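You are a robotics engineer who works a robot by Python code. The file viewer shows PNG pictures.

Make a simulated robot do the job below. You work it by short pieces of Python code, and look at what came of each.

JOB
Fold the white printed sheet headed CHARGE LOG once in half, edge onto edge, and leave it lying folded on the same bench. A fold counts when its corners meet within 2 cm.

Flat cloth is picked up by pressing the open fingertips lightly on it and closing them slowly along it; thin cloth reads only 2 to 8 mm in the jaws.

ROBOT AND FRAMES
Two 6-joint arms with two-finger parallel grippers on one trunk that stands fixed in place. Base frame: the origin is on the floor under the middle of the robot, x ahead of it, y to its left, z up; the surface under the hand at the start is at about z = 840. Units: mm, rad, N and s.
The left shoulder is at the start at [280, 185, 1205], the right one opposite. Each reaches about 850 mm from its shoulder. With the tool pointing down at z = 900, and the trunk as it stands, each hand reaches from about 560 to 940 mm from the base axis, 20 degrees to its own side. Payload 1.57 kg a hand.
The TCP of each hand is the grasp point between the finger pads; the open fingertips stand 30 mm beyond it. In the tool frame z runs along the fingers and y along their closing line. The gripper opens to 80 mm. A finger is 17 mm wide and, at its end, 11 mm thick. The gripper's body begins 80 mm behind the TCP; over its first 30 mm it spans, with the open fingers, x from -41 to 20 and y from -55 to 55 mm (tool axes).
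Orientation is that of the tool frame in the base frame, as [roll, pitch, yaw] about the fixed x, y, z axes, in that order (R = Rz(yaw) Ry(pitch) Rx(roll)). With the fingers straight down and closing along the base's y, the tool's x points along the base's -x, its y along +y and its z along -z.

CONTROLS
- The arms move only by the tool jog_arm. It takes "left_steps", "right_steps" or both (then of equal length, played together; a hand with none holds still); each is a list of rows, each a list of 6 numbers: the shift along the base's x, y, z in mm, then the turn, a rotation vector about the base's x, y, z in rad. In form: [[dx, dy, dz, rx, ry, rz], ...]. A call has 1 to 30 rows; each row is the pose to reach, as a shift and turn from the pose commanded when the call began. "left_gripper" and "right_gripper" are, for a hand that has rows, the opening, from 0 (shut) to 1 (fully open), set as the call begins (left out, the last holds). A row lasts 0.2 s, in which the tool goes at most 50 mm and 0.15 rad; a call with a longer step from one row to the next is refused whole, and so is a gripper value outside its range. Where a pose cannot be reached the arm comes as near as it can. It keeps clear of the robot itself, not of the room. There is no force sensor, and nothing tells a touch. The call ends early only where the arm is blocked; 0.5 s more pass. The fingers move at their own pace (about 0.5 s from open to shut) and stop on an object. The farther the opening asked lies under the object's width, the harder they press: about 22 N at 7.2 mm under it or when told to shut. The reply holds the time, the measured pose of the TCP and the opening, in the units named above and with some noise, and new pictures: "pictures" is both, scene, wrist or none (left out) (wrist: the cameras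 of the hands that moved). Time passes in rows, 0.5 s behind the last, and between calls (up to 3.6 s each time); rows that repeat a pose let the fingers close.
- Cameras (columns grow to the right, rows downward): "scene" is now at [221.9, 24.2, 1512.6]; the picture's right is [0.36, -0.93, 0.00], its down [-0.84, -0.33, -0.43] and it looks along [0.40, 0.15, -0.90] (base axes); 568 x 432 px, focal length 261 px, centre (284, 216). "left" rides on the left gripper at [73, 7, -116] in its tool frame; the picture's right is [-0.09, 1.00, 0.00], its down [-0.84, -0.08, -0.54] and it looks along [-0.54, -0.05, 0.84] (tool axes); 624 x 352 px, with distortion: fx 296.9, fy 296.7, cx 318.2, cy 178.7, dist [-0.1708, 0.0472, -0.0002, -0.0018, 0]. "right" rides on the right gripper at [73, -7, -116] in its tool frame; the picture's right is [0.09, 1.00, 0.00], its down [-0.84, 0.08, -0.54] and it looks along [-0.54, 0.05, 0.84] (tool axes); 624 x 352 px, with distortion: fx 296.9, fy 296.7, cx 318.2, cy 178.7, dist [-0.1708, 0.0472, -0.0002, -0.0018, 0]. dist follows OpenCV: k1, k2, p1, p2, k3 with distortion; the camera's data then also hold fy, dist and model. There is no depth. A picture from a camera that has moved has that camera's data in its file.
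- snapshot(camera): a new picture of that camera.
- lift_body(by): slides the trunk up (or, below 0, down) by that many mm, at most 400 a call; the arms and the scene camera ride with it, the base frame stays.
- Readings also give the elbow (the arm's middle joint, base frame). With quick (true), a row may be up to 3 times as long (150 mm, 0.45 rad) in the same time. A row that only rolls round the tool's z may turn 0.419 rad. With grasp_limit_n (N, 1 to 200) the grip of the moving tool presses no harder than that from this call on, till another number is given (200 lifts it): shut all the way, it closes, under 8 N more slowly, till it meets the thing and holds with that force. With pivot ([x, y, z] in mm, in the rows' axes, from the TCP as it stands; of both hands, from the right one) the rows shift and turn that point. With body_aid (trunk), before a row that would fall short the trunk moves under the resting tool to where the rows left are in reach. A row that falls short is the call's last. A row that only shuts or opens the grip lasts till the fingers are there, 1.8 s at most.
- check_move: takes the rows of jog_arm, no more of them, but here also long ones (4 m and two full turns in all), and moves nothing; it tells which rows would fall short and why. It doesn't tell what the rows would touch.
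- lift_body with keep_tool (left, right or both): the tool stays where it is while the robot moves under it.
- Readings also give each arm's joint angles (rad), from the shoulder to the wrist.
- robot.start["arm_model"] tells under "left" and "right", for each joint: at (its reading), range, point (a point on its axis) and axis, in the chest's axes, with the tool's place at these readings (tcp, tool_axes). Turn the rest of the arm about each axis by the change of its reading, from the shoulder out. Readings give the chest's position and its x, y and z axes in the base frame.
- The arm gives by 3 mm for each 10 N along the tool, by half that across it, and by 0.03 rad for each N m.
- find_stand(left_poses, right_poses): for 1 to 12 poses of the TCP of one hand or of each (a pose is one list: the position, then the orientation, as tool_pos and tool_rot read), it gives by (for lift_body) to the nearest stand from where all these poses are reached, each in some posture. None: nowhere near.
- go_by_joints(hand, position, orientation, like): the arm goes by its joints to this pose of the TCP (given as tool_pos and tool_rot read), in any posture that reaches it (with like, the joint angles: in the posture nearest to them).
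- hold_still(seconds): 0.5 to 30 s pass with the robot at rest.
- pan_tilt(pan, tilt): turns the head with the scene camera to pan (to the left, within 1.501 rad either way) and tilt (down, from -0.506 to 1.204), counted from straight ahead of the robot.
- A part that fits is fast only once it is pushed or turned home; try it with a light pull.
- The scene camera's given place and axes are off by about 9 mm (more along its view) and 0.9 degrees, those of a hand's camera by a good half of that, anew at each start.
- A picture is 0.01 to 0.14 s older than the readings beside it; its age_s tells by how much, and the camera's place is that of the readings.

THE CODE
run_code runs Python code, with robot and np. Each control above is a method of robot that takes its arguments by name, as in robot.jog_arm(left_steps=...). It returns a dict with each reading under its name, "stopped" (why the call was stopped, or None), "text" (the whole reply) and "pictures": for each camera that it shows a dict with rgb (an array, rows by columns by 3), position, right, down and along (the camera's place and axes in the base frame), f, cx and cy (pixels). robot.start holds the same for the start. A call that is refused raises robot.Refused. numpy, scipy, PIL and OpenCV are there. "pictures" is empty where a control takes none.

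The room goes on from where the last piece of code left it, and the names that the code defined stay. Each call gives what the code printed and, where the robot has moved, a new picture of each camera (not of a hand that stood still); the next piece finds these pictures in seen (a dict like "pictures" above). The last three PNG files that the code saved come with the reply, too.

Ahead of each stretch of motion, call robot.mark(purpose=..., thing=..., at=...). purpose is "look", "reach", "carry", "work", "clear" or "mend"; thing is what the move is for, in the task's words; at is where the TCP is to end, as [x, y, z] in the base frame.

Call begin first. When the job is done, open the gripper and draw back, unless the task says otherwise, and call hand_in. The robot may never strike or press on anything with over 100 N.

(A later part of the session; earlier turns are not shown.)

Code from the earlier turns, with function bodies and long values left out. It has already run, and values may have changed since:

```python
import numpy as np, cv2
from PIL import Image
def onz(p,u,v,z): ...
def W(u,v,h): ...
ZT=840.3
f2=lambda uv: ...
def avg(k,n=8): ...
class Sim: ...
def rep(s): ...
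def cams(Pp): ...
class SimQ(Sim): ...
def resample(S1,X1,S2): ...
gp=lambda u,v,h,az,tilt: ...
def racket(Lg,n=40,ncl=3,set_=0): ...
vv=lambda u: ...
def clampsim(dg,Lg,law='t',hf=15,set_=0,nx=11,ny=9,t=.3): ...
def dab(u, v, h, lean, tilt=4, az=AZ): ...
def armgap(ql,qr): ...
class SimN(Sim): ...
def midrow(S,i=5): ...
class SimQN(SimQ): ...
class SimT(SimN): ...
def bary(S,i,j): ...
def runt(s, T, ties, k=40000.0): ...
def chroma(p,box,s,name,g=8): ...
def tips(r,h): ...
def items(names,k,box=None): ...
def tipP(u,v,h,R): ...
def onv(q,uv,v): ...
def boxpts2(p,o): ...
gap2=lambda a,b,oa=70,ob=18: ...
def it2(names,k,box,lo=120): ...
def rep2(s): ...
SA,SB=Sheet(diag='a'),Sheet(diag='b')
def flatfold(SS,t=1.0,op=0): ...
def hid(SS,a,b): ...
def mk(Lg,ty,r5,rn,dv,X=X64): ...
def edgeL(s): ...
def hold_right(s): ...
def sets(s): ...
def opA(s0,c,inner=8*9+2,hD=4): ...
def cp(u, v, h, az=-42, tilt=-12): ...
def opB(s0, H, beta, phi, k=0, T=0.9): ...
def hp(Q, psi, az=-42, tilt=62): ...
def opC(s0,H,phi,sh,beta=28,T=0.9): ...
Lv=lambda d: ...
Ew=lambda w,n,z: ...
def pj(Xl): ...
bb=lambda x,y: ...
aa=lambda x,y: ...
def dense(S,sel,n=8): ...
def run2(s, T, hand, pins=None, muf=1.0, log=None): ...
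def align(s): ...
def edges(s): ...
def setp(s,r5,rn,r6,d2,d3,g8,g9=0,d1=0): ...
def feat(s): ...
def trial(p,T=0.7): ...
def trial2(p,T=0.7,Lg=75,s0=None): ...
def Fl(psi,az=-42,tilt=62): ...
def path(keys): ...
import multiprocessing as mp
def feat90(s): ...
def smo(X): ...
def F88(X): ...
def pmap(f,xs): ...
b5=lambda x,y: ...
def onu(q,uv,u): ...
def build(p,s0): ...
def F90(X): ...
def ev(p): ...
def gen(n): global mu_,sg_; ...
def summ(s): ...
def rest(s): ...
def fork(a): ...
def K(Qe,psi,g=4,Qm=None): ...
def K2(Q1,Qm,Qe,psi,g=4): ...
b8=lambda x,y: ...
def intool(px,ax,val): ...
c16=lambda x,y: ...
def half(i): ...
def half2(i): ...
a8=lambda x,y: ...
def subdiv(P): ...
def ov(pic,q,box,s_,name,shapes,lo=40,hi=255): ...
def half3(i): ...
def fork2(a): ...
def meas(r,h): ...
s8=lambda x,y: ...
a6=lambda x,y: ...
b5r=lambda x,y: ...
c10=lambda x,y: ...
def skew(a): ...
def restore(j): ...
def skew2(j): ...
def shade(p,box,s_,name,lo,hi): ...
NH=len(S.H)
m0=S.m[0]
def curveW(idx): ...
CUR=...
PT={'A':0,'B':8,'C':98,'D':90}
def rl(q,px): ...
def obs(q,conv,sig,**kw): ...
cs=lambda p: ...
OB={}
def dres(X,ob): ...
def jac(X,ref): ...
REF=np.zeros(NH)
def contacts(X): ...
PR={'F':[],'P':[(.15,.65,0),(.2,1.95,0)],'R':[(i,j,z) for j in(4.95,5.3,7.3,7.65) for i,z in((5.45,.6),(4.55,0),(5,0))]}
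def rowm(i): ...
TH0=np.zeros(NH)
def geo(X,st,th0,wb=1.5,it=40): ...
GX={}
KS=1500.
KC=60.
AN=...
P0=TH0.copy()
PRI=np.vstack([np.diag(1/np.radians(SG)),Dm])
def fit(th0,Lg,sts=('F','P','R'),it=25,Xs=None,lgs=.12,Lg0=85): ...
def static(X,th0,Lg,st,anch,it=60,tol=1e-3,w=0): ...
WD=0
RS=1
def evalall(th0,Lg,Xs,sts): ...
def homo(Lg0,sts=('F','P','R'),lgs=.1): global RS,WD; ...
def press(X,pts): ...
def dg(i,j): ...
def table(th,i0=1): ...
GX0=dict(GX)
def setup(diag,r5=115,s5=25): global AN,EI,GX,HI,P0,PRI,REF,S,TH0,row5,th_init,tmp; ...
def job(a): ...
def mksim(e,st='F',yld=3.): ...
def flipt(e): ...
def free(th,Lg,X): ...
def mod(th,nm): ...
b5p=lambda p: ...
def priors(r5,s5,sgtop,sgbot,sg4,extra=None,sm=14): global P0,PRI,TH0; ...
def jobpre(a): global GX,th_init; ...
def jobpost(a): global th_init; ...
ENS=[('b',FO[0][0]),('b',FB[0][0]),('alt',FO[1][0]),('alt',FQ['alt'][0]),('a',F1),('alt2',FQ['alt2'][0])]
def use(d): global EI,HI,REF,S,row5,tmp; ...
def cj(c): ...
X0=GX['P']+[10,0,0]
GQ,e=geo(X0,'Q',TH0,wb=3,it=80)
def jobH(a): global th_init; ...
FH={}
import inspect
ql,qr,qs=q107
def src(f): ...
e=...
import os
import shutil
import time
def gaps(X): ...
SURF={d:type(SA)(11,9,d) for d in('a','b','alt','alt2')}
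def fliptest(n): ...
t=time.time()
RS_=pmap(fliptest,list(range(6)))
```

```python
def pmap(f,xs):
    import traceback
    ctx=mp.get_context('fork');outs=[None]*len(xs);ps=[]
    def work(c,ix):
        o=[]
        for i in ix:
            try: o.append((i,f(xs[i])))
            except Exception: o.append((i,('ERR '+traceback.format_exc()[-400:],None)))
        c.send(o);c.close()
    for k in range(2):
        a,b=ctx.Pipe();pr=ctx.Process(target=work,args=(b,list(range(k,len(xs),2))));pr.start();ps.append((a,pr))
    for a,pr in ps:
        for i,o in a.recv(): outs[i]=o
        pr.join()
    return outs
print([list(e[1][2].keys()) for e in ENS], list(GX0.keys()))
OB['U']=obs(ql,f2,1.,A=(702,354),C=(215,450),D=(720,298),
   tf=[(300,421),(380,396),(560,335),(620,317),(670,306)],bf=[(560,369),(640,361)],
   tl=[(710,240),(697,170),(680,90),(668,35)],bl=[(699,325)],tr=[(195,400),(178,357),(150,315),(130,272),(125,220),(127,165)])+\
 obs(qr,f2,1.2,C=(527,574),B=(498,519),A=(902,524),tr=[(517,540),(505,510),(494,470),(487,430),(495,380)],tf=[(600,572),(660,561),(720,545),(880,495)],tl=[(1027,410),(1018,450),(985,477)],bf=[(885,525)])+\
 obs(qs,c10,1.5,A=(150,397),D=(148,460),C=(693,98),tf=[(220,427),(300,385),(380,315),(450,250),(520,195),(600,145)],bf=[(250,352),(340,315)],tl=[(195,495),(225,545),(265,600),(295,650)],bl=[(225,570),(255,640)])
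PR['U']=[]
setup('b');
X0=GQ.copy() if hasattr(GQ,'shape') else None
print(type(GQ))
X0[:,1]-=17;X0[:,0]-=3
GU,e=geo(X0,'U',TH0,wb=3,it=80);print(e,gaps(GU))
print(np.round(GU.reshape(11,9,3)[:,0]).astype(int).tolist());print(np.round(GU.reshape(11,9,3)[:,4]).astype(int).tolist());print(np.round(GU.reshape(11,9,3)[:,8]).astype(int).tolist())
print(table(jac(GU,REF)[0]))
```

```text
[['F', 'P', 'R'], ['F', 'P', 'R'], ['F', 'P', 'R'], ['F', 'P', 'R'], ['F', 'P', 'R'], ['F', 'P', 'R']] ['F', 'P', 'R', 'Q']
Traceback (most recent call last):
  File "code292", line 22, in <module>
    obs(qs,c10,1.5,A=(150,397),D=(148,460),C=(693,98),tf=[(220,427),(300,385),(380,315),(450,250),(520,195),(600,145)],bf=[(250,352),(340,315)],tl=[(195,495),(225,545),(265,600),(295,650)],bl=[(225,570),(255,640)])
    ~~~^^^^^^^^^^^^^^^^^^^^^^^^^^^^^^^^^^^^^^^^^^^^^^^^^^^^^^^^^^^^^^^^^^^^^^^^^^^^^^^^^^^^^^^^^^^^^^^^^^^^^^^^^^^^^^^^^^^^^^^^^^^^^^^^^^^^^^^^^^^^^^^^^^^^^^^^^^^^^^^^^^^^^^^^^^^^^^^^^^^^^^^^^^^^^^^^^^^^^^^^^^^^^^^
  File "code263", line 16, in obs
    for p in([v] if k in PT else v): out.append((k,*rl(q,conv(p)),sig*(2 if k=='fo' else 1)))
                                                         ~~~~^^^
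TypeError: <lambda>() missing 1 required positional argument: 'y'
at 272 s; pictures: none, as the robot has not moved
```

```python
OB['U']=obs(ql,f2,1.,A=(702,354),C=(215,450),D=(720,298),
   tf=[(300,421),(380,396),(560,335),(620,317),(670,306)],bf=[(560,369),(640,361)],
   tl=[(710,240),(697,170),(680,90),(668,35)],bl=[(699,325)],tr=[(195,400),(178,357),(150,315),(130,272),(125,220),(127,165)])+\
 obs(qr,f2,1.2,C=(527,574),B=(498,519),A=(902,524),tr=[(517,540),(505,510),(494,470),(487,430),(495,380)],tf=[(600,572),(660,561),(720,545),(880,495)],tl=[(1027,410),(1018,450),(985,477)],bf=[(885,525)])+\
 obs(qs,cs,1.5,A=(150,397),D=(148,460),C=(693,98),tf=[(220,427),(300,385),(380,315),(450,250),(520,195),(600,145)],bf=[(250,352),(340,315)],tl=[(195,495),(225,545),(265,600),(295,650)],bl=[(225,570),(255,640)])
PR['U']=[]
setup('b');
X0=GQ.copy()
X0[:,1]-=17;X0[:,0]-=3
GU,e=geo(X0,'U',TH0,wb=3,it=80);print(e,gaps(GU))
for j in (0,4,8): print(np.round(GU.reshape(11,9,3)[:,j]).astype(int).tolist())
print(table(jac(GU,REF)[0]))
def overlay(X,qs_,Ps,name='ov.png'):
    ims=[]
    for q,k in zip(qs_,('left','right')):
        im=Image.fromarray(Ps[k]['rgb'].astype(np.uint8)).resize((1248,704),Image.LANCZOS);ims.append(im)
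    return ims
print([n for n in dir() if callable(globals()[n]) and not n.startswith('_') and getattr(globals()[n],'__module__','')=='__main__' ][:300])
```

```text
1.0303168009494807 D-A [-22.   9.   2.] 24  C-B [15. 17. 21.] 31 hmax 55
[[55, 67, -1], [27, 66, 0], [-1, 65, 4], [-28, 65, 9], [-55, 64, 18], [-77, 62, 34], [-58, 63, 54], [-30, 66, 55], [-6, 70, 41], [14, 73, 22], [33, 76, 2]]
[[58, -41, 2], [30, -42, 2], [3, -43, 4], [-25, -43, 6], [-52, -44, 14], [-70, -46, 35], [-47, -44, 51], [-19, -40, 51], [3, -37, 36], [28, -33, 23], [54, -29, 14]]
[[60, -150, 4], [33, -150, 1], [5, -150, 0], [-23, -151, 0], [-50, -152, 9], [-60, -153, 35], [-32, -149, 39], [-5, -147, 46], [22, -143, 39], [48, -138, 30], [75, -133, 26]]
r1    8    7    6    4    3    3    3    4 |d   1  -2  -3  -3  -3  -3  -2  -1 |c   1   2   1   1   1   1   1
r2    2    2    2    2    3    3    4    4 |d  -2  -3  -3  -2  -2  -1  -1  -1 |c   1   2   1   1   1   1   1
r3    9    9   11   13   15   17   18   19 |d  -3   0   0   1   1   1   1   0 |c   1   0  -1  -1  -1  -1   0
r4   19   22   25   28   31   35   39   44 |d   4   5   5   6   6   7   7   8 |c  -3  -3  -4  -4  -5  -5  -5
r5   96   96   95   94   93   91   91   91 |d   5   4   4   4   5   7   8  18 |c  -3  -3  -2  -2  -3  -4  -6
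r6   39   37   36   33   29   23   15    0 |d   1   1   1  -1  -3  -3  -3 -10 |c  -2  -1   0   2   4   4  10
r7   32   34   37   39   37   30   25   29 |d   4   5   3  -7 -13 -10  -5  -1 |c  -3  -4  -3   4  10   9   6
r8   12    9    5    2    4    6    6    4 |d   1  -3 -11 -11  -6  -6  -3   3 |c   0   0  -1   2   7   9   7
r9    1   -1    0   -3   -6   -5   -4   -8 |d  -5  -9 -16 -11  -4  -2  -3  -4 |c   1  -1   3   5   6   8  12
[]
at 272 s; pictures: none, as the robot has not moved
```

```python
MOD=[(e[0],e[1][0],float(e[1][1])) for e in ENS]+[(k[0],v[0][0],float(v[0][1])) for k,v in FH.items() if k[2]==28.0]
def fliptest(n):
    diag,th,Lg=MOD[n];S_=SURF[diag];out=[]
    X=GU.copy();X[:,2]+=1
    s=Sim(S_,X,Lg,'l',t=1.0,damp=12);s.th0=th.copy();s.prev=REF*0+np.where(np.abs(S_.I[S_.H[:,:2]]-5).sum(1)==0,2.0,0)
    s.run(1.5);out.append(' free '+gaps(s.X));X0=s.X.copy()
    X=s.X.copy();X[:,2]=X[:,2].max()-X[:,2]+1;X[:,1]*=-1;pv=s.prev
    s=Sim(S_,X,Lg,'l',t=1.0,damp=12);s.th0=th.copy();s.prev=pv;s.run(2.5);out.append(' flip '+gaps(s.X))
    return '\n'.join(out),(X0,s.X)
t=time.time();RS_=pmap(fliptest,list(range(len(MOD))));print(time.time()-t)
for n,r in enumerate(RS_): print(n,MOD[n][0],MOD[n][2]);print(r[0])
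```

```text
45.66307210922241
0 b 64.03788599203291
 free D-A [-27.  19.  -6.] 33  C-B [ 8. 43. 59.] 73 hmax 72
 flip D-A [-18. -23.  12.] 32  C-B [ 31. -36.   6.] 48 hmax 46
1 b 74.80376698734521
 free D-A [-25.  18.  -6.] 31  C-B [ 6. 39. 58.] 71 hmax 70
 flip D-A [-21. -22.  12.] 33  C-B [ 19. -31.   4.] 37 hmax 43
2 alt 68.40750446584747
 free D-A [-29.  15.  -6.] 33  C-B [-1. 42. 72.] 84 hmax 89
 flip D-A [-18. -22.   2.] 29  C-B [ 38. -32.  10.] 51 hmax 48
3 alt 72.05227298384054
 free D-A [-15.  20.  -1.] 25  C-B [14. 35. 55.] 67 hmax 74
 flip D-A [270. -52.  -9.] 275  C-B [244. -54. -15.] 251 hmax 38
4 a 65.25072796482146
 free D-A [-25.  16.  -2.] 30  C-B [11. 33. 46.] 57 hmax 61
 flip D-A [  2. -16. -34.] 38  C-B [ 39. -20.  -0.] 44 hmax 65
5 alt2 71.71565234926669
 free D-A [-33.  23.  -7.] 41  C-B [ 4. 52. 75.] 92 hmax 89
 flip D-A [-18. -28.   1.] 33  C-B [ 34. -40. -22.] 57 hmax 52
6 b 66.02964953810383
 free D-A [-21.  20. -12.] 31  C-B [14. 45. 67.] 82 hmax 80
 flip D-A [  3. -20.   5.] 21  C-B [ 44. -33. -24.] 60 hmax 56
7 alt 66.03244410434931
 free D-A [-19.  14.  -1.] 24  C-B [11. 30. 52.] 61 hmax 64
 flip D-A [ 20. -12.  -5.] 23  C-B [ 39. -17. -13.] 44 hmax 56
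8 alt2 66.32546802159838
 free D-A [-15.  20.   0.] 25  C-B [43. 44. 51.] 80 hmax 64
 flip D-A [264. -52.  29.] 271  C-B [261. -61.  -7.] 269 hmax 37
at 272 s; pictures: none, as the robot has not moved
```

```python
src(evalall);print(AN if not hasattr(AN,'keys') else {k:v[0] for k,v in AN.items()},KS,KC,m0,WD,RS)
for st in ('R','P','F'):
    print(st,gaps(GX[st]));print(table(jac(GX[st],REF)[0],3))
    for j in (0,4,8): print(np.round(GX[st].reshape(11,9,3)[:,j]).astype(int).tolist())
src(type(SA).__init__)
```

```text
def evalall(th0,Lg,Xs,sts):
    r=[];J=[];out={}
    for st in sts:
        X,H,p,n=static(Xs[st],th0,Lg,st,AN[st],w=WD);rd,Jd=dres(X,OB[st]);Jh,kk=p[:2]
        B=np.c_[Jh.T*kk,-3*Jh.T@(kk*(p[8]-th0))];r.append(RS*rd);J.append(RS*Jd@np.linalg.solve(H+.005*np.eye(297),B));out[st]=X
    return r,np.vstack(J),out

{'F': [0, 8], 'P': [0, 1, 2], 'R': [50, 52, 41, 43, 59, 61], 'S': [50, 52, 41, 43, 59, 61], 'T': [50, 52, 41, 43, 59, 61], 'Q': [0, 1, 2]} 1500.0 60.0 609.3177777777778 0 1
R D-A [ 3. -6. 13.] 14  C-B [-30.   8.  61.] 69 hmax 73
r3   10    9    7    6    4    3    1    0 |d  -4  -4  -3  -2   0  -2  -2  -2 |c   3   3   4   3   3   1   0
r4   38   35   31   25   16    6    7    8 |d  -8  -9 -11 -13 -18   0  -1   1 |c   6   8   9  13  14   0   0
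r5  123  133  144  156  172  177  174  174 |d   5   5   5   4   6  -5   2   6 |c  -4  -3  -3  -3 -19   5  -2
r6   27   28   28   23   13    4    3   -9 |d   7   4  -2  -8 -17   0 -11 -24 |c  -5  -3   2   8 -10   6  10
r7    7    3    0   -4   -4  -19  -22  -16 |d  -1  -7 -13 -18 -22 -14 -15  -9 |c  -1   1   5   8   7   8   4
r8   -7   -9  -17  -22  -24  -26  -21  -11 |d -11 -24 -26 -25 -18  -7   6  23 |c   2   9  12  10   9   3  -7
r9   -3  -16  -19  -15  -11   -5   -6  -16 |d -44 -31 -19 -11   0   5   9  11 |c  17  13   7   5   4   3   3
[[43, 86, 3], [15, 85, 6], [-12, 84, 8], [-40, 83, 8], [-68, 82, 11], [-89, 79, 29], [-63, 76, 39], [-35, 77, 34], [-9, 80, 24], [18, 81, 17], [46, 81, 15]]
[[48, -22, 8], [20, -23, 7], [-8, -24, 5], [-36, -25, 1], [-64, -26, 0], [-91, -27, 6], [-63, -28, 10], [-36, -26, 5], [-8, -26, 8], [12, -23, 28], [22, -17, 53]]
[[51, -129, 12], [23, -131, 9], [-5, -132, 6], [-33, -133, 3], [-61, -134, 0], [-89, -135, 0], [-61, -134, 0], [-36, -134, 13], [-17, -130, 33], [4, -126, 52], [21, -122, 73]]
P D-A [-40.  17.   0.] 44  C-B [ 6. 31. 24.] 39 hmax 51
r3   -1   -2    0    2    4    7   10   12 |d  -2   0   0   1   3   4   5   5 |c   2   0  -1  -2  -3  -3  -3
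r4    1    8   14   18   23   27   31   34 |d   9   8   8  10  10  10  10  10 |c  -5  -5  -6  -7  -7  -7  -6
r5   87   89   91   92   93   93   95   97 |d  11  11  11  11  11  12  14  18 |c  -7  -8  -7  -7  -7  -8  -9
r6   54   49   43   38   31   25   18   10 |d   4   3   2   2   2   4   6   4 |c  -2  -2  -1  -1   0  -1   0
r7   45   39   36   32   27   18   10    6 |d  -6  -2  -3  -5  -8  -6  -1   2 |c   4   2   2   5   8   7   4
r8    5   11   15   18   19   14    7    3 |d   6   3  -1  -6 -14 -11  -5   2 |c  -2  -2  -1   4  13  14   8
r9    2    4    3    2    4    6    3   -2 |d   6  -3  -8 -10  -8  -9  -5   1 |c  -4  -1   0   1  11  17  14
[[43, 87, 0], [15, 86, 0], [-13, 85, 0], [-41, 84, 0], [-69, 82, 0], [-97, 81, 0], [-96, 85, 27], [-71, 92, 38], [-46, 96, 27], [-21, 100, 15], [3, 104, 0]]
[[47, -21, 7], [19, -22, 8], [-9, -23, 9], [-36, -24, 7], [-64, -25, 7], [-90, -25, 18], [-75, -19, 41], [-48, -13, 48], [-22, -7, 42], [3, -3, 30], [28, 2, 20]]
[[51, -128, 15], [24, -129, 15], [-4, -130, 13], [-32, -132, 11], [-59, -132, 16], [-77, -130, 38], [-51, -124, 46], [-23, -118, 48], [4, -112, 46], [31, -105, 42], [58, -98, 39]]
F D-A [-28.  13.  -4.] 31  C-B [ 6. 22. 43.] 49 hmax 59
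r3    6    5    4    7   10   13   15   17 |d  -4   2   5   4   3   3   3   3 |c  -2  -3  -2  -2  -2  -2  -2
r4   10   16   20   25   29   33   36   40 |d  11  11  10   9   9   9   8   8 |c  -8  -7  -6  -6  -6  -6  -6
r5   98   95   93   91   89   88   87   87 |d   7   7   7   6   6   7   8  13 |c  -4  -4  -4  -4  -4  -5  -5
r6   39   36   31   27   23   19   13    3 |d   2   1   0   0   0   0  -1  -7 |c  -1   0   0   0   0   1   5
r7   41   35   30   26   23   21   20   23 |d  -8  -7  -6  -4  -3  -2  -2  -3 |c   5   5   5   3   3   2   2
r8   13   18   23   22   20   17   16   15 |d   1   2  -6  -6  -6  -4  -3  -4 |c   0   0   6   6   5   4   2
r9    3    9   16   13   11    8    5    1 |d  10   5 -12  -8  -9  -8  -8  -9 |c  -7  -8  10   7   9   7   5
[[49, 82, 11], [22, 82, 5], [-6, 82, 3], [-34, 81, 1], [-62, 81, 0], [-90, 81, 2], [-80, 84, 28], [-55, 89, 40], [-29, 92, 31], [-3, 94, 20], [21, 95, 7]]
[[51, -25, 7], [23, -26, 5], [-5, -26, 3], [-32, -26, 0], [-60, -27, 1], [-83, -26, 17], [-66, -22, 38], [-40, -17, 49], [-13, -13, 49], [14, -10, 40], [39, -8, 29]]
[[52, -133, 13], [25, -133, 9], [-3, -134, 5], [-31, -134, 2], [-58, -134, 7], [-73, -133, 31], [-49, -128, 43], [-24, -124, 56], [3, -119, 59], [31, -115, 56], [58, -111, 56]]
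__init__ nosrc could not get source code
at 272 s; pictures: none, as the robot has not moved
```

```python
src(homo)
print(AN['F'],AN['Q'])
GX0['U']=GU.copy()
WS={'U':2.0,'Q':0.7,'R':0.7,'F':0.4,'P':0.5}
def evalall(th0,Lg,Xs,sts):
    r=[];J=[];out={}
    for st in sts:
        X,H,p,n=static(Xs[st],th0,Lg,st,AN[st],w=WD*WS.get(st,1)**2);rd,Jd=dres(X,OB[st]);Jh,kk=p[:2];w=RS*WS.get(st,1)
        B=np.c_[Jh.T*kk,-3*Jh.T@(kk*(p[8]-th0))];r.append(w*rd);J.append(w*Jd@np.linalg.solve(H+.005*np.eye(297),B));out[st]=X
    return r,np.vstack(J),out
AN['U']=([0,8],GU[[0,8],:2].copy())
import io,contextlib
def job(a):
    global P0,PRI
    diag,Lg0,sgt=a;setup(diag,70,20);priors(65,15,sgt,3,8)
    buf=io.StringIO()
    with contextlib.redirect_stdout(buf): th,Lg,Xs=homo(Lg0,('U','R','Q'))
    return buf.getvalue().strip().split('\n')[-1]+'\n'+gaps(Xs['U'])+'\n'+table(th,3),(diag,th,Lg,Xs)
t=time.time();J1=pmap(job,[('b',66,22),('alt',66,22)]);print(time.time()-t)
for j in J1: print(j[0])
```

```text
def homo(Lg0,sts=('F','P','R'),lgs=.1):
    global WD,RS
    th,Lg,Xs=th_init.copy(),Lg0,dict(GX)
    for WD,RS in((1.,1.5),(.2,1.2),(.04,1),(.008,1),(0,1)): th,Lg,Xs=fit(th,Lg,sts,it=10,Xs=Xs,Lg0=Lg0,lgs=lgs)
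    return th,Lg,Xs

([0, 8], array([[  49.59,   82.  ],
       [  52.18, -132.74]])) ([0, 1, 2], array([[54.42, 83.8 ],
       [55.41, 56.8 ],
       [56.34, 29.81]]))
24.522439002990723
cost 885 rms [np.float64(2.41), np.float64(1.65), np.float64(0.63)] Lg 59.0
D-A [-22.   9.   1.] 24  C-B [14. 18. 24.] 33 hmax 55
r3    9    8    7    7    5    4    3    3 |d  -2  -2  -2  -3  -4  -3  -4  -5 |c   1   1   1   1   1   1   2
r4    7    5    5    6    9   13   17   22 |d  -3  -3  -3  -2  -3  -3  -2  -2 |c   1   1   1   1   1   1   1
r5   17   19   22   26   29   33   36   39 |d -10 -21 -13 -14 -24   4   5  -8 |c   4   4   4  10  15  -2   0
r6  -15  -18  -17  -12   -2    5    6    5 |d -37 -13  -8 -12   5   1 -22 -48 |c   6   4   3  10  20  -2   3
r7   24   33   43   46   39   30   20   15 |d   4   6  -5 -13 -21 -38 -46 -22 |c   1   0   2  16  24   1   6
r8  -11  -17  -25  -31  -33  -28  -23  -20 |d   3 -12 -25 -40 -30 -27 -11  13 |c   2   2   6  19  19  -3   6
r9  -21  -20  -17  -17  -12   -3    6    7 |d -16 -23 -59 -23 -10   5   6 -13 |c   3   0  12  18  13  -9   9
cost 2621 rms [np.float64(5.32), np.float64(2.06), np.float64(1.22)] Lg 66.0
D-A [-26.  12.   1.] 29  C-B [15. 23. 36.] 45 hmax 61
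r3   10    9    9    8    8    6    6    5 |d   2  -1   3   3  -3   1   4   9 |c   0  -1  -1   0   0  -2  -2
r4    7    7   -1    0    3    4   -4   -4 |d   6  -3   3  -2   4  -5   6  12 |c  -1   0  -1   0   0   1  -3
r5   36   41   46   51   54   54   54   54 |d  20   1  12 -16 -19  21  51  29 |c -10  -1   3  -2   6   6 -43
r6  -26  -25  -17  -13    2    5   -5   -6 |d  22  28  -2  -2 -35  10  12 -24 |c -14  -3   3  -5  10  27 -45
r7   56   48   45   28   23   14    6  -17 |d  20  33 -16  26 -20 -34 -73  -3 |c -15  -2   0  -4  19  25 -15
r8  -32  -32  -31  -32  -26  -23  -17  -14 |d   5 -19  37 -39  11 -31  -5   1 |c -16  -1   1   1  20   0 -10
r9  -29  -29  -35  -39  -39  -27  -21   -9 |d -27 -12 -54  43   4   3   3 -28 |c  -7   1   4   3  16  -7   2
at 272 s; pictures: none, as the robot has not moved
```

```python
def sens(a):
    diag,th,Lg,Xs=a;setup(diag,70,20);out=[]
    X0=static(Xs['U'],th,Lg,'U',AN['U'],it=200)[0];out.append('base '+gaps(X0))
    pr=np.clip(np.linspace(-.3,1.2,8),0,1)
    def tr(name,*ch):
        X=X0
        for f in(.33,.66,1):
            t2=th.copy()
            for i,p in ch: t2[rowm(i)]+=f*np.radians(p)
            X=static(X,t2,Lg,'U',AN['U'],it=200)[0]
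        out.append('%-14s'%name+gaps(X))
    for i in(3,4,5,6,7,8,9):
        tr('r%d R+40'%i,(i,40*pr));tr('r%d L+40'%i,(i,40*pr[::-1]))
    tr('r6R,r4L',(6,40*pr),(4,40*pr[::-1]));tr('r7R,r4L',(7,40*pr),(4,40*pr[::-1]));tr('r8R,r4L',(8,40*pr),(4,40*pr[::-1]));tr('r7L-35',(7,-35*pr[::-1]))
    tr('r7R,r4all',(7,40*pr),(4,40+0*pr));tr('r8R,r4all',(8,40*pr),(4,40+0*pr))
    return '\n'.join(out),None
R_=pmap(sens,[j[1] for j in J1])
for r in R_: print(r[0]);print()
```

```text
base D-A [-22.   9.   1.] 24  C-B [14. 18. 24.] 33 hmax 55
r3 R+40       D-A [19. 27. -0.] 33  C-B [68. 41. 40.] 89 hmax 56
r3 L+40       D-A [-1.  5.  1.] 5  C-B [26. 10. 13.] 31 hmax 60
r4 R+40       D-A [-6. 11.  1.] 13  C-B [29. 18. 10.] 36 hmax 56
r4 L+40       D-A [ 7.  4. -0.] 8  C-B [27.  9. 20.] 35 hmax 52
r5 R+40       D-A [-24.   5.   3.] 24  C-B [ 2. 10. 13.] 17 hmax 55
r5 L+40       D-A [-17.   3.  -0.] 18  C-B [ 4. 12. 40.] 42 hmax 50
r6 R+40       D-A [-33.   2.   1.] 33  C-B [-12.  11.  44.] 47 hmax 52
r6 L+40       D-A [-41.   6.  -0.] 41  C-B [-8. 16. 41.] 45 hmax 54
r7 R+40       D-A [-36.  -0.   0.] 36  C-B [-12.  10.  44.] 47 hmax 62
r7 L+40       D-A [-52.   9.   0.] 53  C-B [-4. 22. 35.] 41 hmax 59
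r8 R+40       D-A [-23.   9.   1.] 25  C-B [12. 17. 26.] 33 hmax 55
r8 L+40       D-A [-31.  11.   1.] 33  C-B [11. 20. 21.] 31 hmax 56
r9 R+40       D-A [-16.  12.   1.] 20  C-B [22. 22. 33.] 45 hmax 54
r9 L+40       D-A [-25.  10.   1.] 27  C-B [13. 17. 21.] 30 hmax 55
r6R,r4L       D-A [-4. -4.  1.] 6  C-B [ 3.  2. 37.] 37 hmax 54
r7R,r4L       D-A [-7. -7.  1.] 10  C-B [ 2. -0. 36.] 36 hmax 61
r8R,r4L       D-A [ 7.  3. -0.] 7  C-B [25.  8. 23.] 35 hmax 52
r7L-35        D-A [-3.  9.  2.] 10  C-B [25. 16. 22.] 37 hmax 48
r7R,r4all     D-A [10. -2. -0.] 10  C-B [25.  4. 23.] 34 hmax 53
r8R,r4all     D-A [17.  5. -0.] 18  C-B [37.  9. 12.] 40 hmax 48

base D-A [-26.  12.   1.] 29  C-B [15. 23. 36.] 45 hmax 61
r3 R+40       D-A [-15.  15.   0.] 21  C-B [35. 27. 30.] 53 hmax 64
r3 L+40       D-A [4. 1. 2.] 4  C-B [24.  6. 21.] 33 hmax 68
r4 R+40       D-A [-19.  13.   3.] 23  C-B [24. 22. 21.] 38 hmax 64
r4 L+40       D-A [-8.  5.  0.] 10  C-B [17. 13. 35.] 41 hmax 59
r5 R+40       D-A [-25.   9.   5.] 27  C-B [ 5. 15. 22.] 27 hmax 62
r5 L+40       D-A [-28.  12.  -0.] 30  C-B [ 7. 25. 46.] 53 hmax 51
r6 R+40       D-A [-31.  14.   2.] 34  C-B [14. 26. 34.] 44 hmax 62
r6 L+40       D-A [-32.  15.   2.] 36  C-B [14. 26. 35.] 46 hmax 62
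r7 R+40       D-A [-32.  13.   1.] 34  C-B [13. 26. 41.] 50 hmax 63
r7 L+40       D-A [-47.  17.   0.] 50  C-B [11. 34. 42.] 55 hmax 64
r8 R+40       D-A [-24.  12.   2.] 27  C-B [15. 21. 28.] 38 hmax 61
r8 L+40       D-A [-28.  13.   2.] 31  C-B [15. 24. 35.] 45 hmax 62
r9 R+40       D-A [-26.  12.   3.] 29  C-B [13. 24. 41.] 49 hmax 62
r9 L+40       D-A [-29.  14.   4.] 32  C-B [14. 24. 34.] 44 hmax 64
r6R,r4L       D-A [-13.   8.   0.] 15  C-B [16. 15. 32.] 39 hmax 60
r7R,r4L       D-A [-11.   6.   0.] 13  C-B [18. 15. 36.] 43 hmax 61
r8R,r4L       D-A [-7.  5.  0.] 8  C-B [16. 11. 28.] 34 hmax 58
r7L-35        D-A [-6.  4.  0.] 7  C-B [15. 12. 37.] 41 hmax 54
r7R,r4all     D-A [-6.  9.  1.] 11  C-B [27. 15. 18.] 36 hmax 62
r8R,r4all     D-A [-2.  7.  0.] 8  C-B [25. 12. 15.] 31 hmax 58
at 272 s; pictures: none, as the robot has not moved
```

```python
P108={k:avg(k,6) for k in('left','right','scene')};q108=cams(P108)
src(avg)
def proj(q,X):
    return np.array([prj(q,W(*x)) for x in X]) if 'prj' in globals() else None
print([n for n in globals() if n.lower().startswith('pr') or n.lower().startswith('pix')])
shade(P108['left'],(40,0,380,240),4,'a.png',170,250)
shade(P108['right'],(230,140,530,300),4,'b.png',150,225)
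shade(P108['scene'],(240,170,340,255),10,'c.png',190,255)
```

```text
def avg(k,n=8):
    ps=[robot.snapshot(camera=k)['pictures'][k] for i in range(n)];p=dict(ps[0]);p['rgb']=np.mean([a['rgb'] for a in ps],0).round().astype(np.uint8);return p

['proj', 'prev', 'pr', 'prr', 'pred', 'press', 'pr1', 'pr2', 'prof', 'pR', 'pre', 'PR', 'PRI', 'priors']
at 272 s; pictures: a.png, b.png, c.png
```

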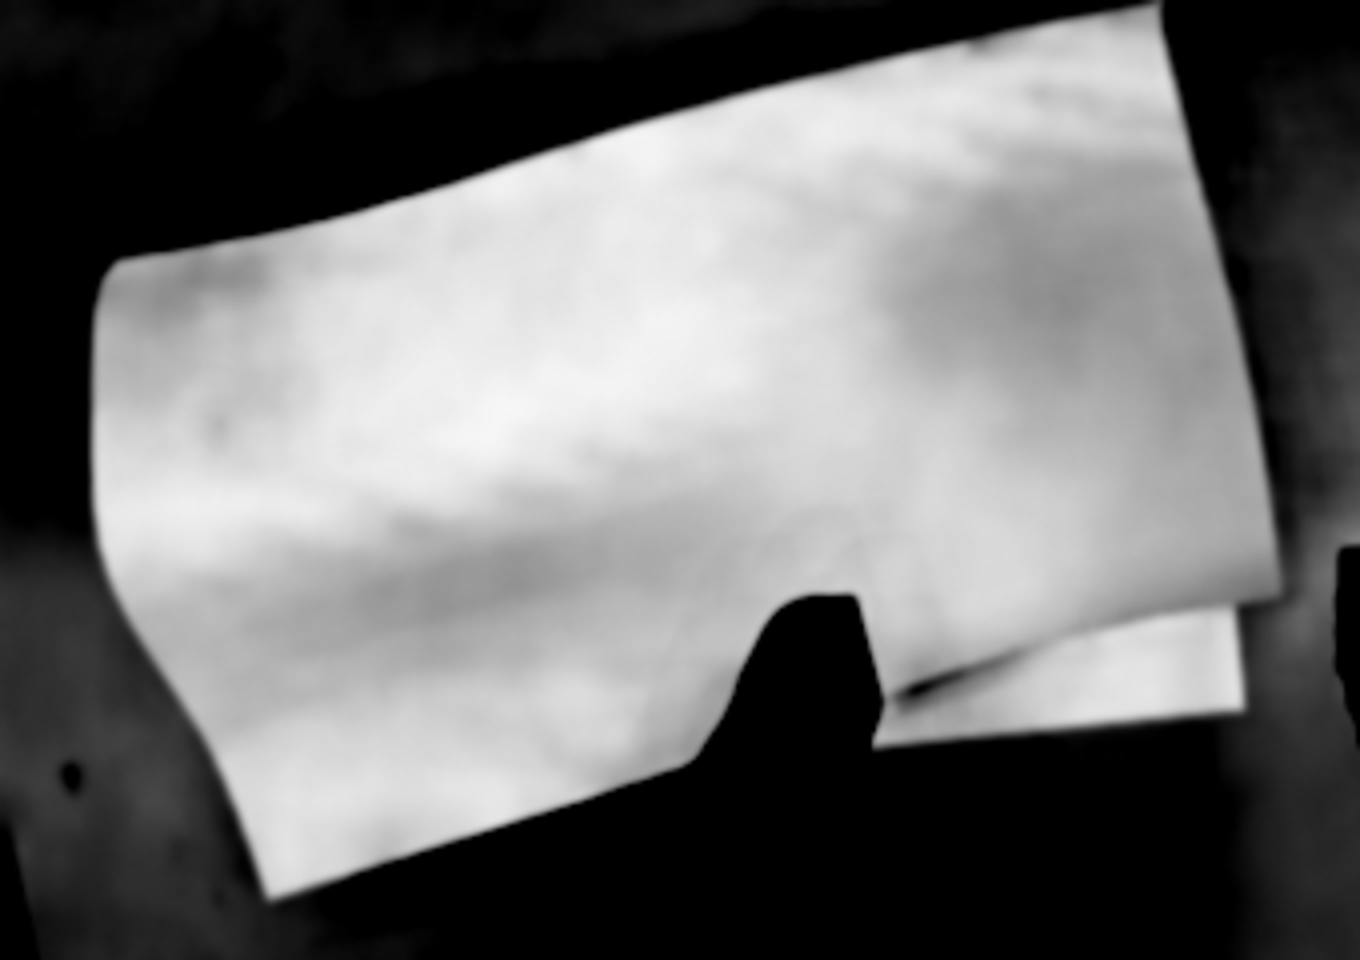

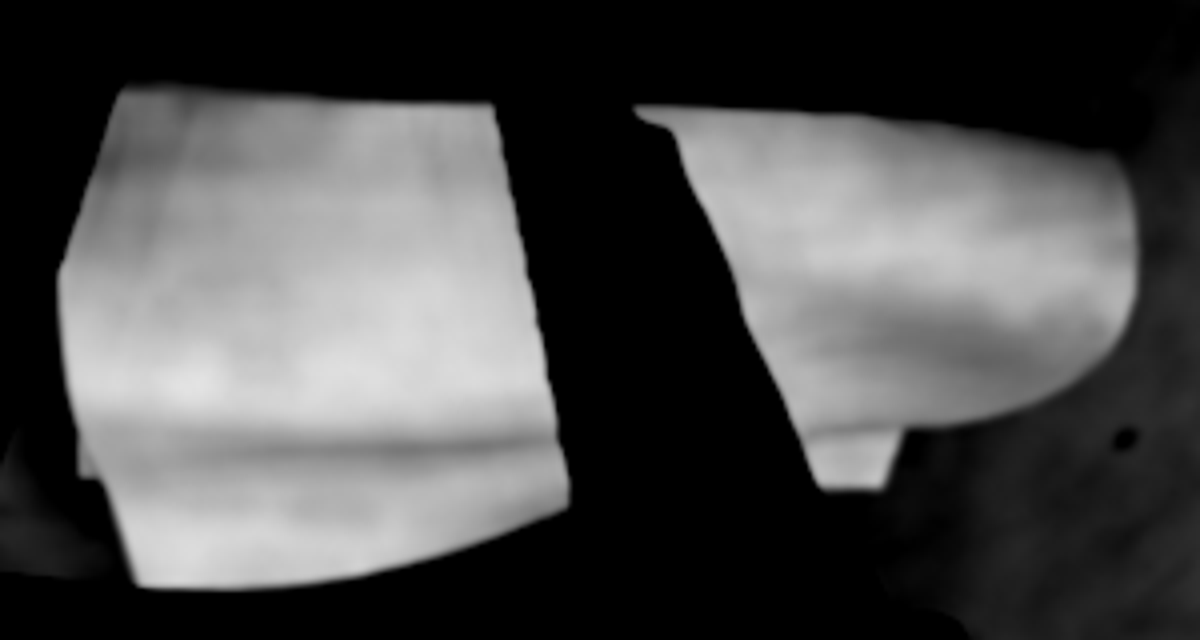

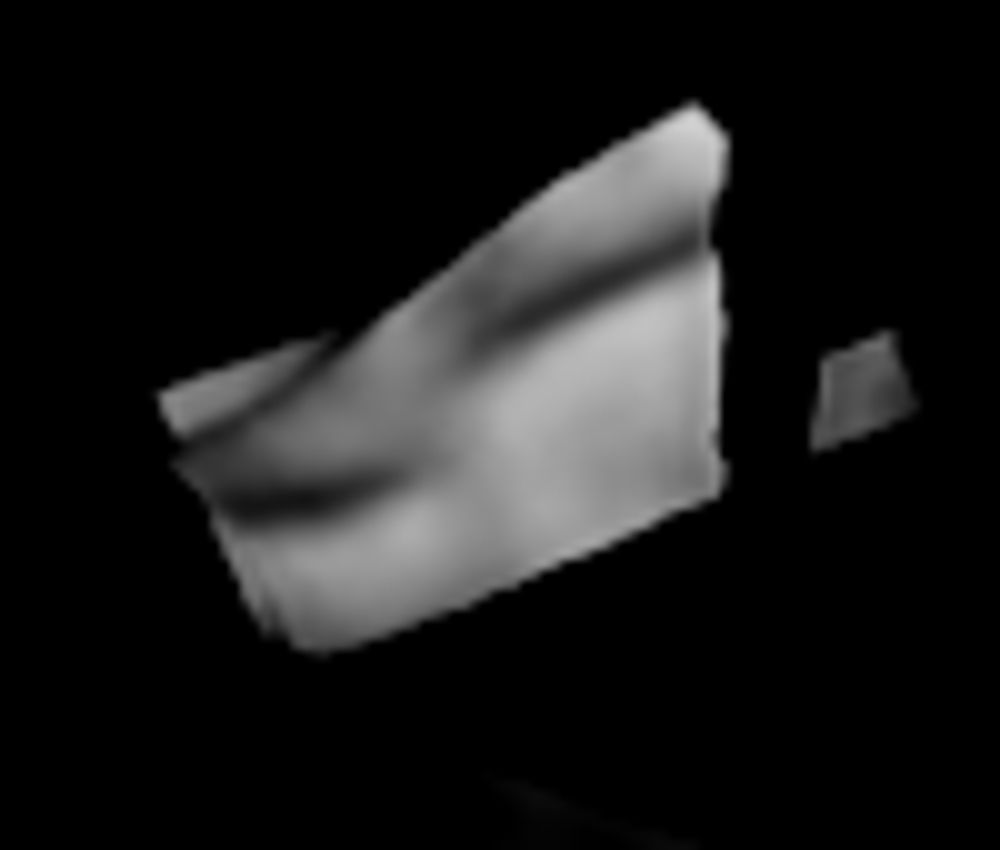

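```python
def proj(q,X):
    X=np.atleast_2d(X);R=np.array([q['right'],q['down'],q['along']]);pc=(X-np.array(q['position']))@R.T;xy=pc[:,:2]/pc[:,2:]
    if q.get('dist') is not None:
        k1,k2,p1,p2,k3=q['dist'];r2=(xy**2).sum(1);x,y=xy.T;f=1+k1*r2+k2*r2**2+k3*r2**3
        xy=np.c_[x*f+2*p1*x*y+p2*(r2+2*x*x),y*f+p1*(r2+2*y*y)+2*p2*x*y]
    return (xy*[q['f'],q.get('fy',q['f'])]+[q['cx'],q['cy']]).squeeze()
ql,qr,qs=q108
print(proj(ql,onz(ql,100,200,ZT)),proj(qs,onz(qs,300,200,ZT)),CUR['fo'].shape)
ROWC={i:np.array([np.bincount([i*9+min(int(t),7),i*9+min(int(t),7)+1],[1-(t-min(int(t),7)),t-min(int(t),7)],99) for t in np.linspace(0,8,81)]) for i in range(11)}
def dres(X,ob):
    r=[];J=[]
    for k,o,d,sg in ob:
        if k in PT:
            a=np.cross(d,[1,0,0]);a/=np.linalg.norm(a);w=np.eye(99)[PT[k]]
            for n in(a,np.cross(d,a)): r.append(n@(X[PT[k]]-o)/sg);J.append(np.outer(w,n).ravel()/sg)
        elif k=='si':
            best=None
            for ri in(3,4,5,6,7):
                P=ROWC[ri]@X-o;dp=P-np.outer(P@d,d);i=int(np.argmin((dp*dp).sum(1)));t=P[min(i+2,len(P)-1)]-P[max(i-2,0)];n=np.cross(d,t);n/=np.linalg.norm(n)+1e-9
                if n[0]>0:n=-n
                if best is None or n@P[i]>best[0]: best=(n@P[i],ROWC[ri][i],n)
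            r.append((best[0]-1)/sg);J.append(np.outer(best[1],best[2]).ravel()/sg)
        else:
            P=CUR[k]@X-o;dp=P-np.outer(P@d,d);i=int(np.argmin((dp*dp).sum(1)));t=P[min(i+2,len(P)-1)]-P[max(i-2,0)];n=np.cross(d,t);n/=np.linalg.norm(n)+1e-9
            r.append(n@P[i]/sg);J.append(np.outer(CUR[k][i],n).ravel()/sg)
    return np.array(r),np.array(J)
a4=lambda p:(40+(p[0]+.5)/4-.5,(p[1]+.5)/4-.5);b4=lambda p:(230+(p[0]+.5)/4-.5,140+(p[1]+.5)/4-.5)
OB['U']=OB['U']+obs(ql,a4,1.5,si=[(150,254),(300,225),(450,180),(600,132),(800,77),(1000,32),(1130,6)])+obs(qr,b4,1.5,si=[(140,85),(300,96),(480,102),(650,105),(850,115),(1000,132),(1100,151)],tl=[(1132,190),(1138,260),(1122,335),(1050,393),(960,425)])+obs(qs,cs,2,si=[(380,655),(500,605),(620,555),(700,520),(850,462),(915,435)])
setup('b',70,20)
GU,e=geo(GU,'U',TH0,wb=3,it=80);print(e,gaps(GU));GX0['U']=GU.copy()
for j in (0,4,8): print(np.round(GU.reshape(11,9,3)[:,j]).astype(int).tolist())
print(table(jac(GU,REF)[0],3))
from PIL import ImageDraw
def ov(X,P,q,k,box,s,name):
    im=Image.fromarray(P[k]['rgb'].astype(np.uint8)).crop(box);im=im.resize((im.width*s,im.height*s),Image.LANCZOS);d=ImageDraw.Draw(im)
    p=(proj(q,np.array([W(*x) for x in X]))+.5-box[:2])*s;p=p.reshape(11,9,2)
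    for i in range(11): d.line([tuple(a) for a in p[i]],fill=(255,0,0) if i>5 else (0,160,0) if i==5 else (0,0,255))
    for j in range(9): d.line([tuple(a) for a in p[5:,j]],fill=(255,0,0))
    for j in(0,8): d.line([tuple(a) for a in p[:6,j]],fill=(0,0,255))
    im.save(name)
ov(GU,P108,ql,'left',(40,0,380,240),4,'a.png');ov(GU,P108,qr,'right',(230,140,530,300),4,'b.png');ov(GU,P108,qs,'scene',(240,170,340,255),10,'c.png')
```

```text
[100.03 200.03] [300.02 200.  ] (80, 99)
1.0374498933953034 D-A [-23.   9.   2.] 24  C-B [15. 17. 21.] 31 hmax 60
[[55, 67, -1], [27, 66, 0], [0, 65, 0], [-28, 64, 0], [-55, 64, 8], [-65, 63, 34], [-57, 62, 60], [-30, 66, 55], [-6, 69, 41], [13, 73, 22], [33, 76, 2]]
[[58, -41, 1], [31, -42, 1], [3, -43, 0], [-25, -44, 0], [-52, -44, 7], [-64, -45, 32], [-46, -44, 53], [-18, -41, 53], [4, -37, 36], [28, -34, 22], [54, -29, 14]]
[[61, -150, 4], [33, -150, 2], [5, -151, 0], [-23, -151, 0], [-51, -152, 4], [-57, -152, 31], [-31, -150, 40], [-4, -147, 46], [23, -143, 39], [49, -138, 29], [76, -133, 25]]
r3   16   17   17   17   15   14   13   11 |d   0   1  -1  -2  -3  -2  -2  -2 |c   0  -1   0   1   2   2   2
r4   52   47   45   47   51   56   60   64 |d  -6  -3   0   3   5   4   4   4 |c   5   1  -1  -3  -3  -3  -3
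r5   43   54   60   63   64   65   67   73 |d  13  10   7   6   6   8  12  20 |c  -7  -6  -4  -3  -4  -6  -8
r6   75   65   57   52   46   38   27   11 |d  -4  -4  -3  -2  -4  -4  -4  -9 |c   3   2   1   2   4   6   9
r7   23   29   35   38   38   34   27   29 |d   5   5   2  -3 -10 -14  -6   0 |c  -4  -3  -2   2   8  12   7
r8   10    7    5    1    0    4    5    4 |d   0  -2  -8 -12  -9  -5  -2   1 |c  -1  -1   2   3   4  11   8
r9    0   -1   -1   -4   -7   -7   -5   -7 |d  -4  -8 -17 -13  -4   1  -4  -6 |c   1  -1   5   6   4   9  11
at 272 s; pictures: a.png, b.png, c.png
```

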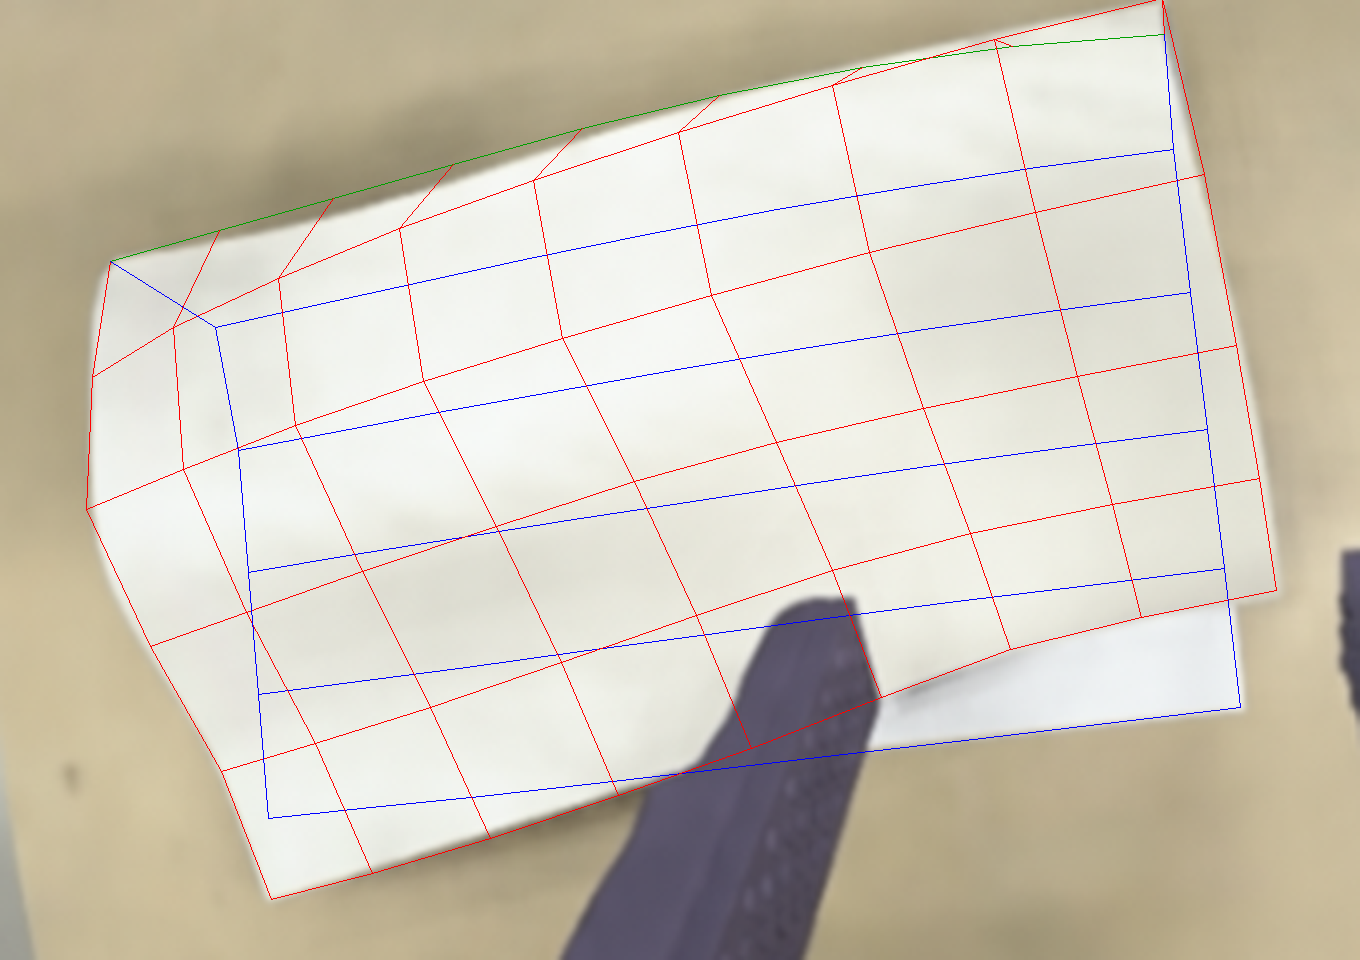

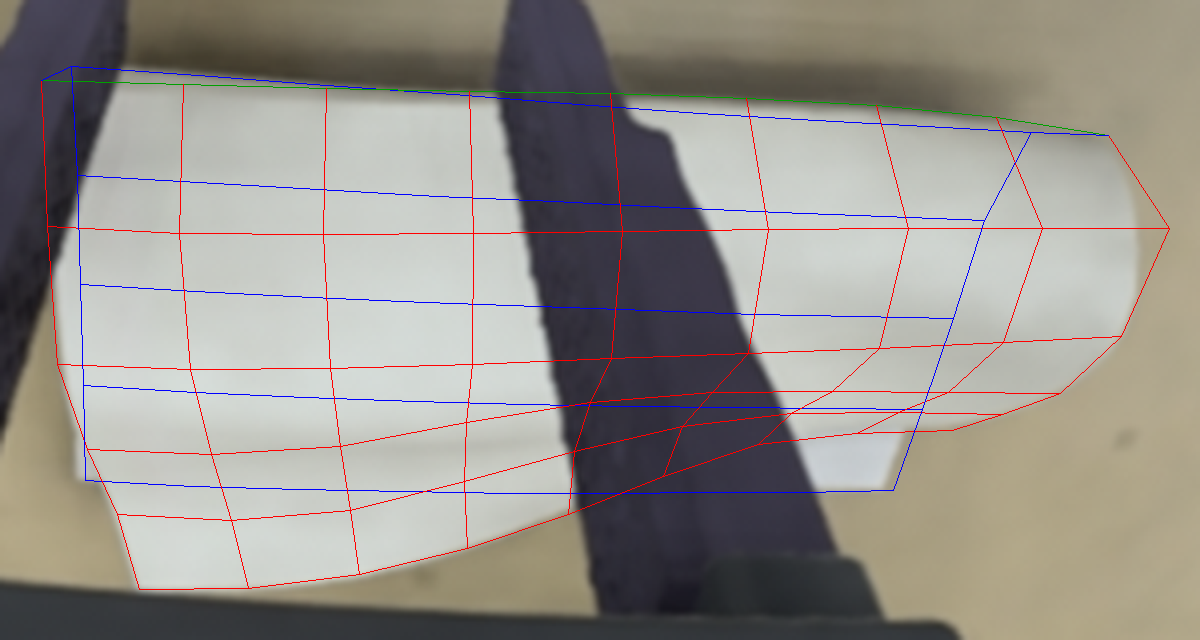

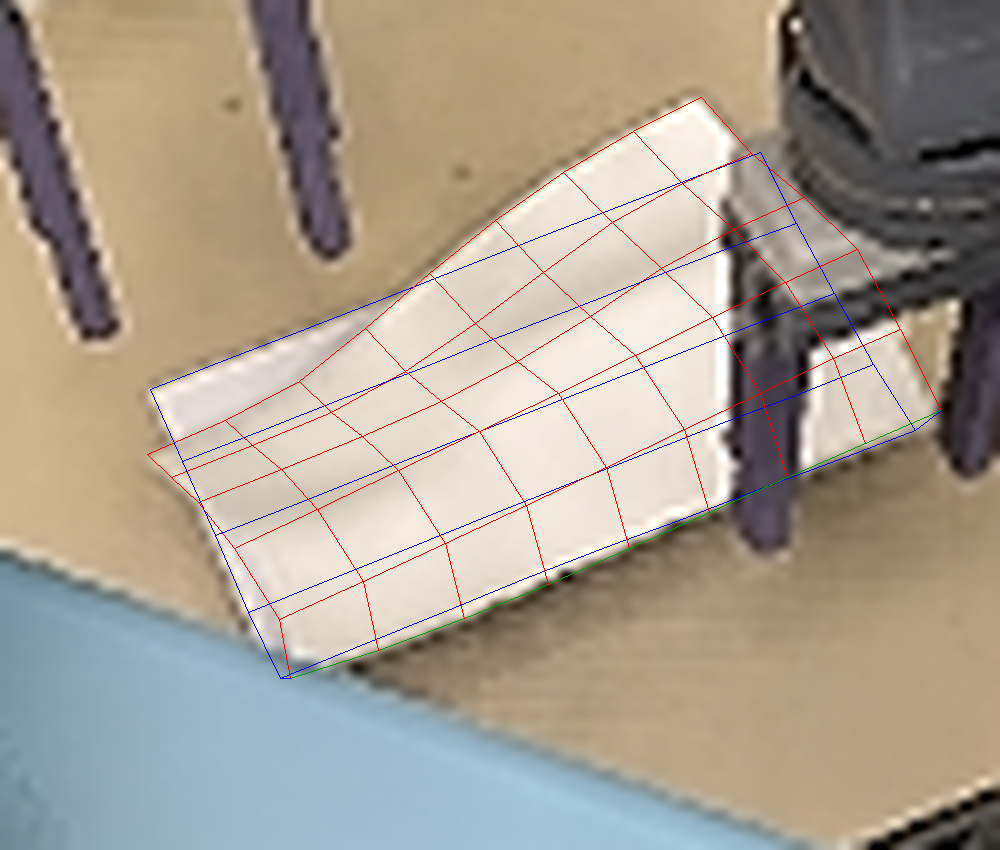

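```python
import re
names=sorted([n for n in globals() if re.fullmatch(r'P\d+',n) and isinstance(globals()[n],dict)],key=lambda n:int(n[1:]))
print([(n,list(globals()[n].keys())[:3]) for n in names][:3],len(names),names)
def sheet(ns,k,name,w=312,cols=5):
    ims=[(n,globals()[n][k]['rgb']) for n in ns if k in globals()[n]]
    h=int(w*ims[0][1].shape[0]/ims[0][1].shape[1]);R=(len(ims)+cols-1)//cols
    I=Image.new('RGB',(w*cols,h*R));d=ImageDraw.Draw(I)
    for i,(n,a) in enumerate(ims):
        I.paste(Image.fromarray(a.astype(np.uint8)).resize((w,h)),((i%cols)*w,(i//cols)*h));d.text(((i%cols)*w+3,(i//cols)*h+3),n,fill=(255,0,0))
    I.save(name)
sheet(names[:35],'left','a.png');sheet(names[35:70],'left','b.png');sheet(names[70:],'left','c.png')
```

```text
[('P1', ['scene', 'right', 'left']), ('P2', ['scene', 'right', 'left']), ('P3', ['scene', 'left', 'right'])] 102 ['P1', 'P2', 'P3', 'P4', 'P5', 'P6', 'P7', 'P8', 'P9', 'P10', 'P11', 'P12', 'P13', 'P14', 'P15', 'P16', 'P17', 'P18', 'P19', 'P20', 'P21', 'P22', 'P23', 'P24', 'P25', 'P26', 'P27', 'P28', 'P29', 'P30', 'P32', 'P33', 'P34', 'P35', 'P36', 'P37', 'P38', 'P39', 'P40', 'P41', 'P42', 'P43', 'P44', 'P45', 'P46', 'P47', 'P48', 'P49', 'P50', 'P51', 'P52', 'P53', 'P54', 'P55', 'P56', 'P57', 'P58', 'P59', 'P60', 'P61', 'P62', 'P63', 'P64', 'P70', 'P71', 'P72', 'P73', 'P74', 'P75', 'P76', 'P77', 'P78', 'P79', 'P80', 'P81', 'P82', 'P83', 'P84', 'P85', 'P86', 'P87', 'P88', 'P89', 'P90', 'P91', 'P92', 'P93', 'P94', 'P95', 'P96', 'P97', 'P98', 'P99', 'P100', 'P101', 'P102', 'P103', 'P104', 'P105', 'P106', 'P107', 'P108']
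at 272 s; pictures: a.png, b.png, c.png
```

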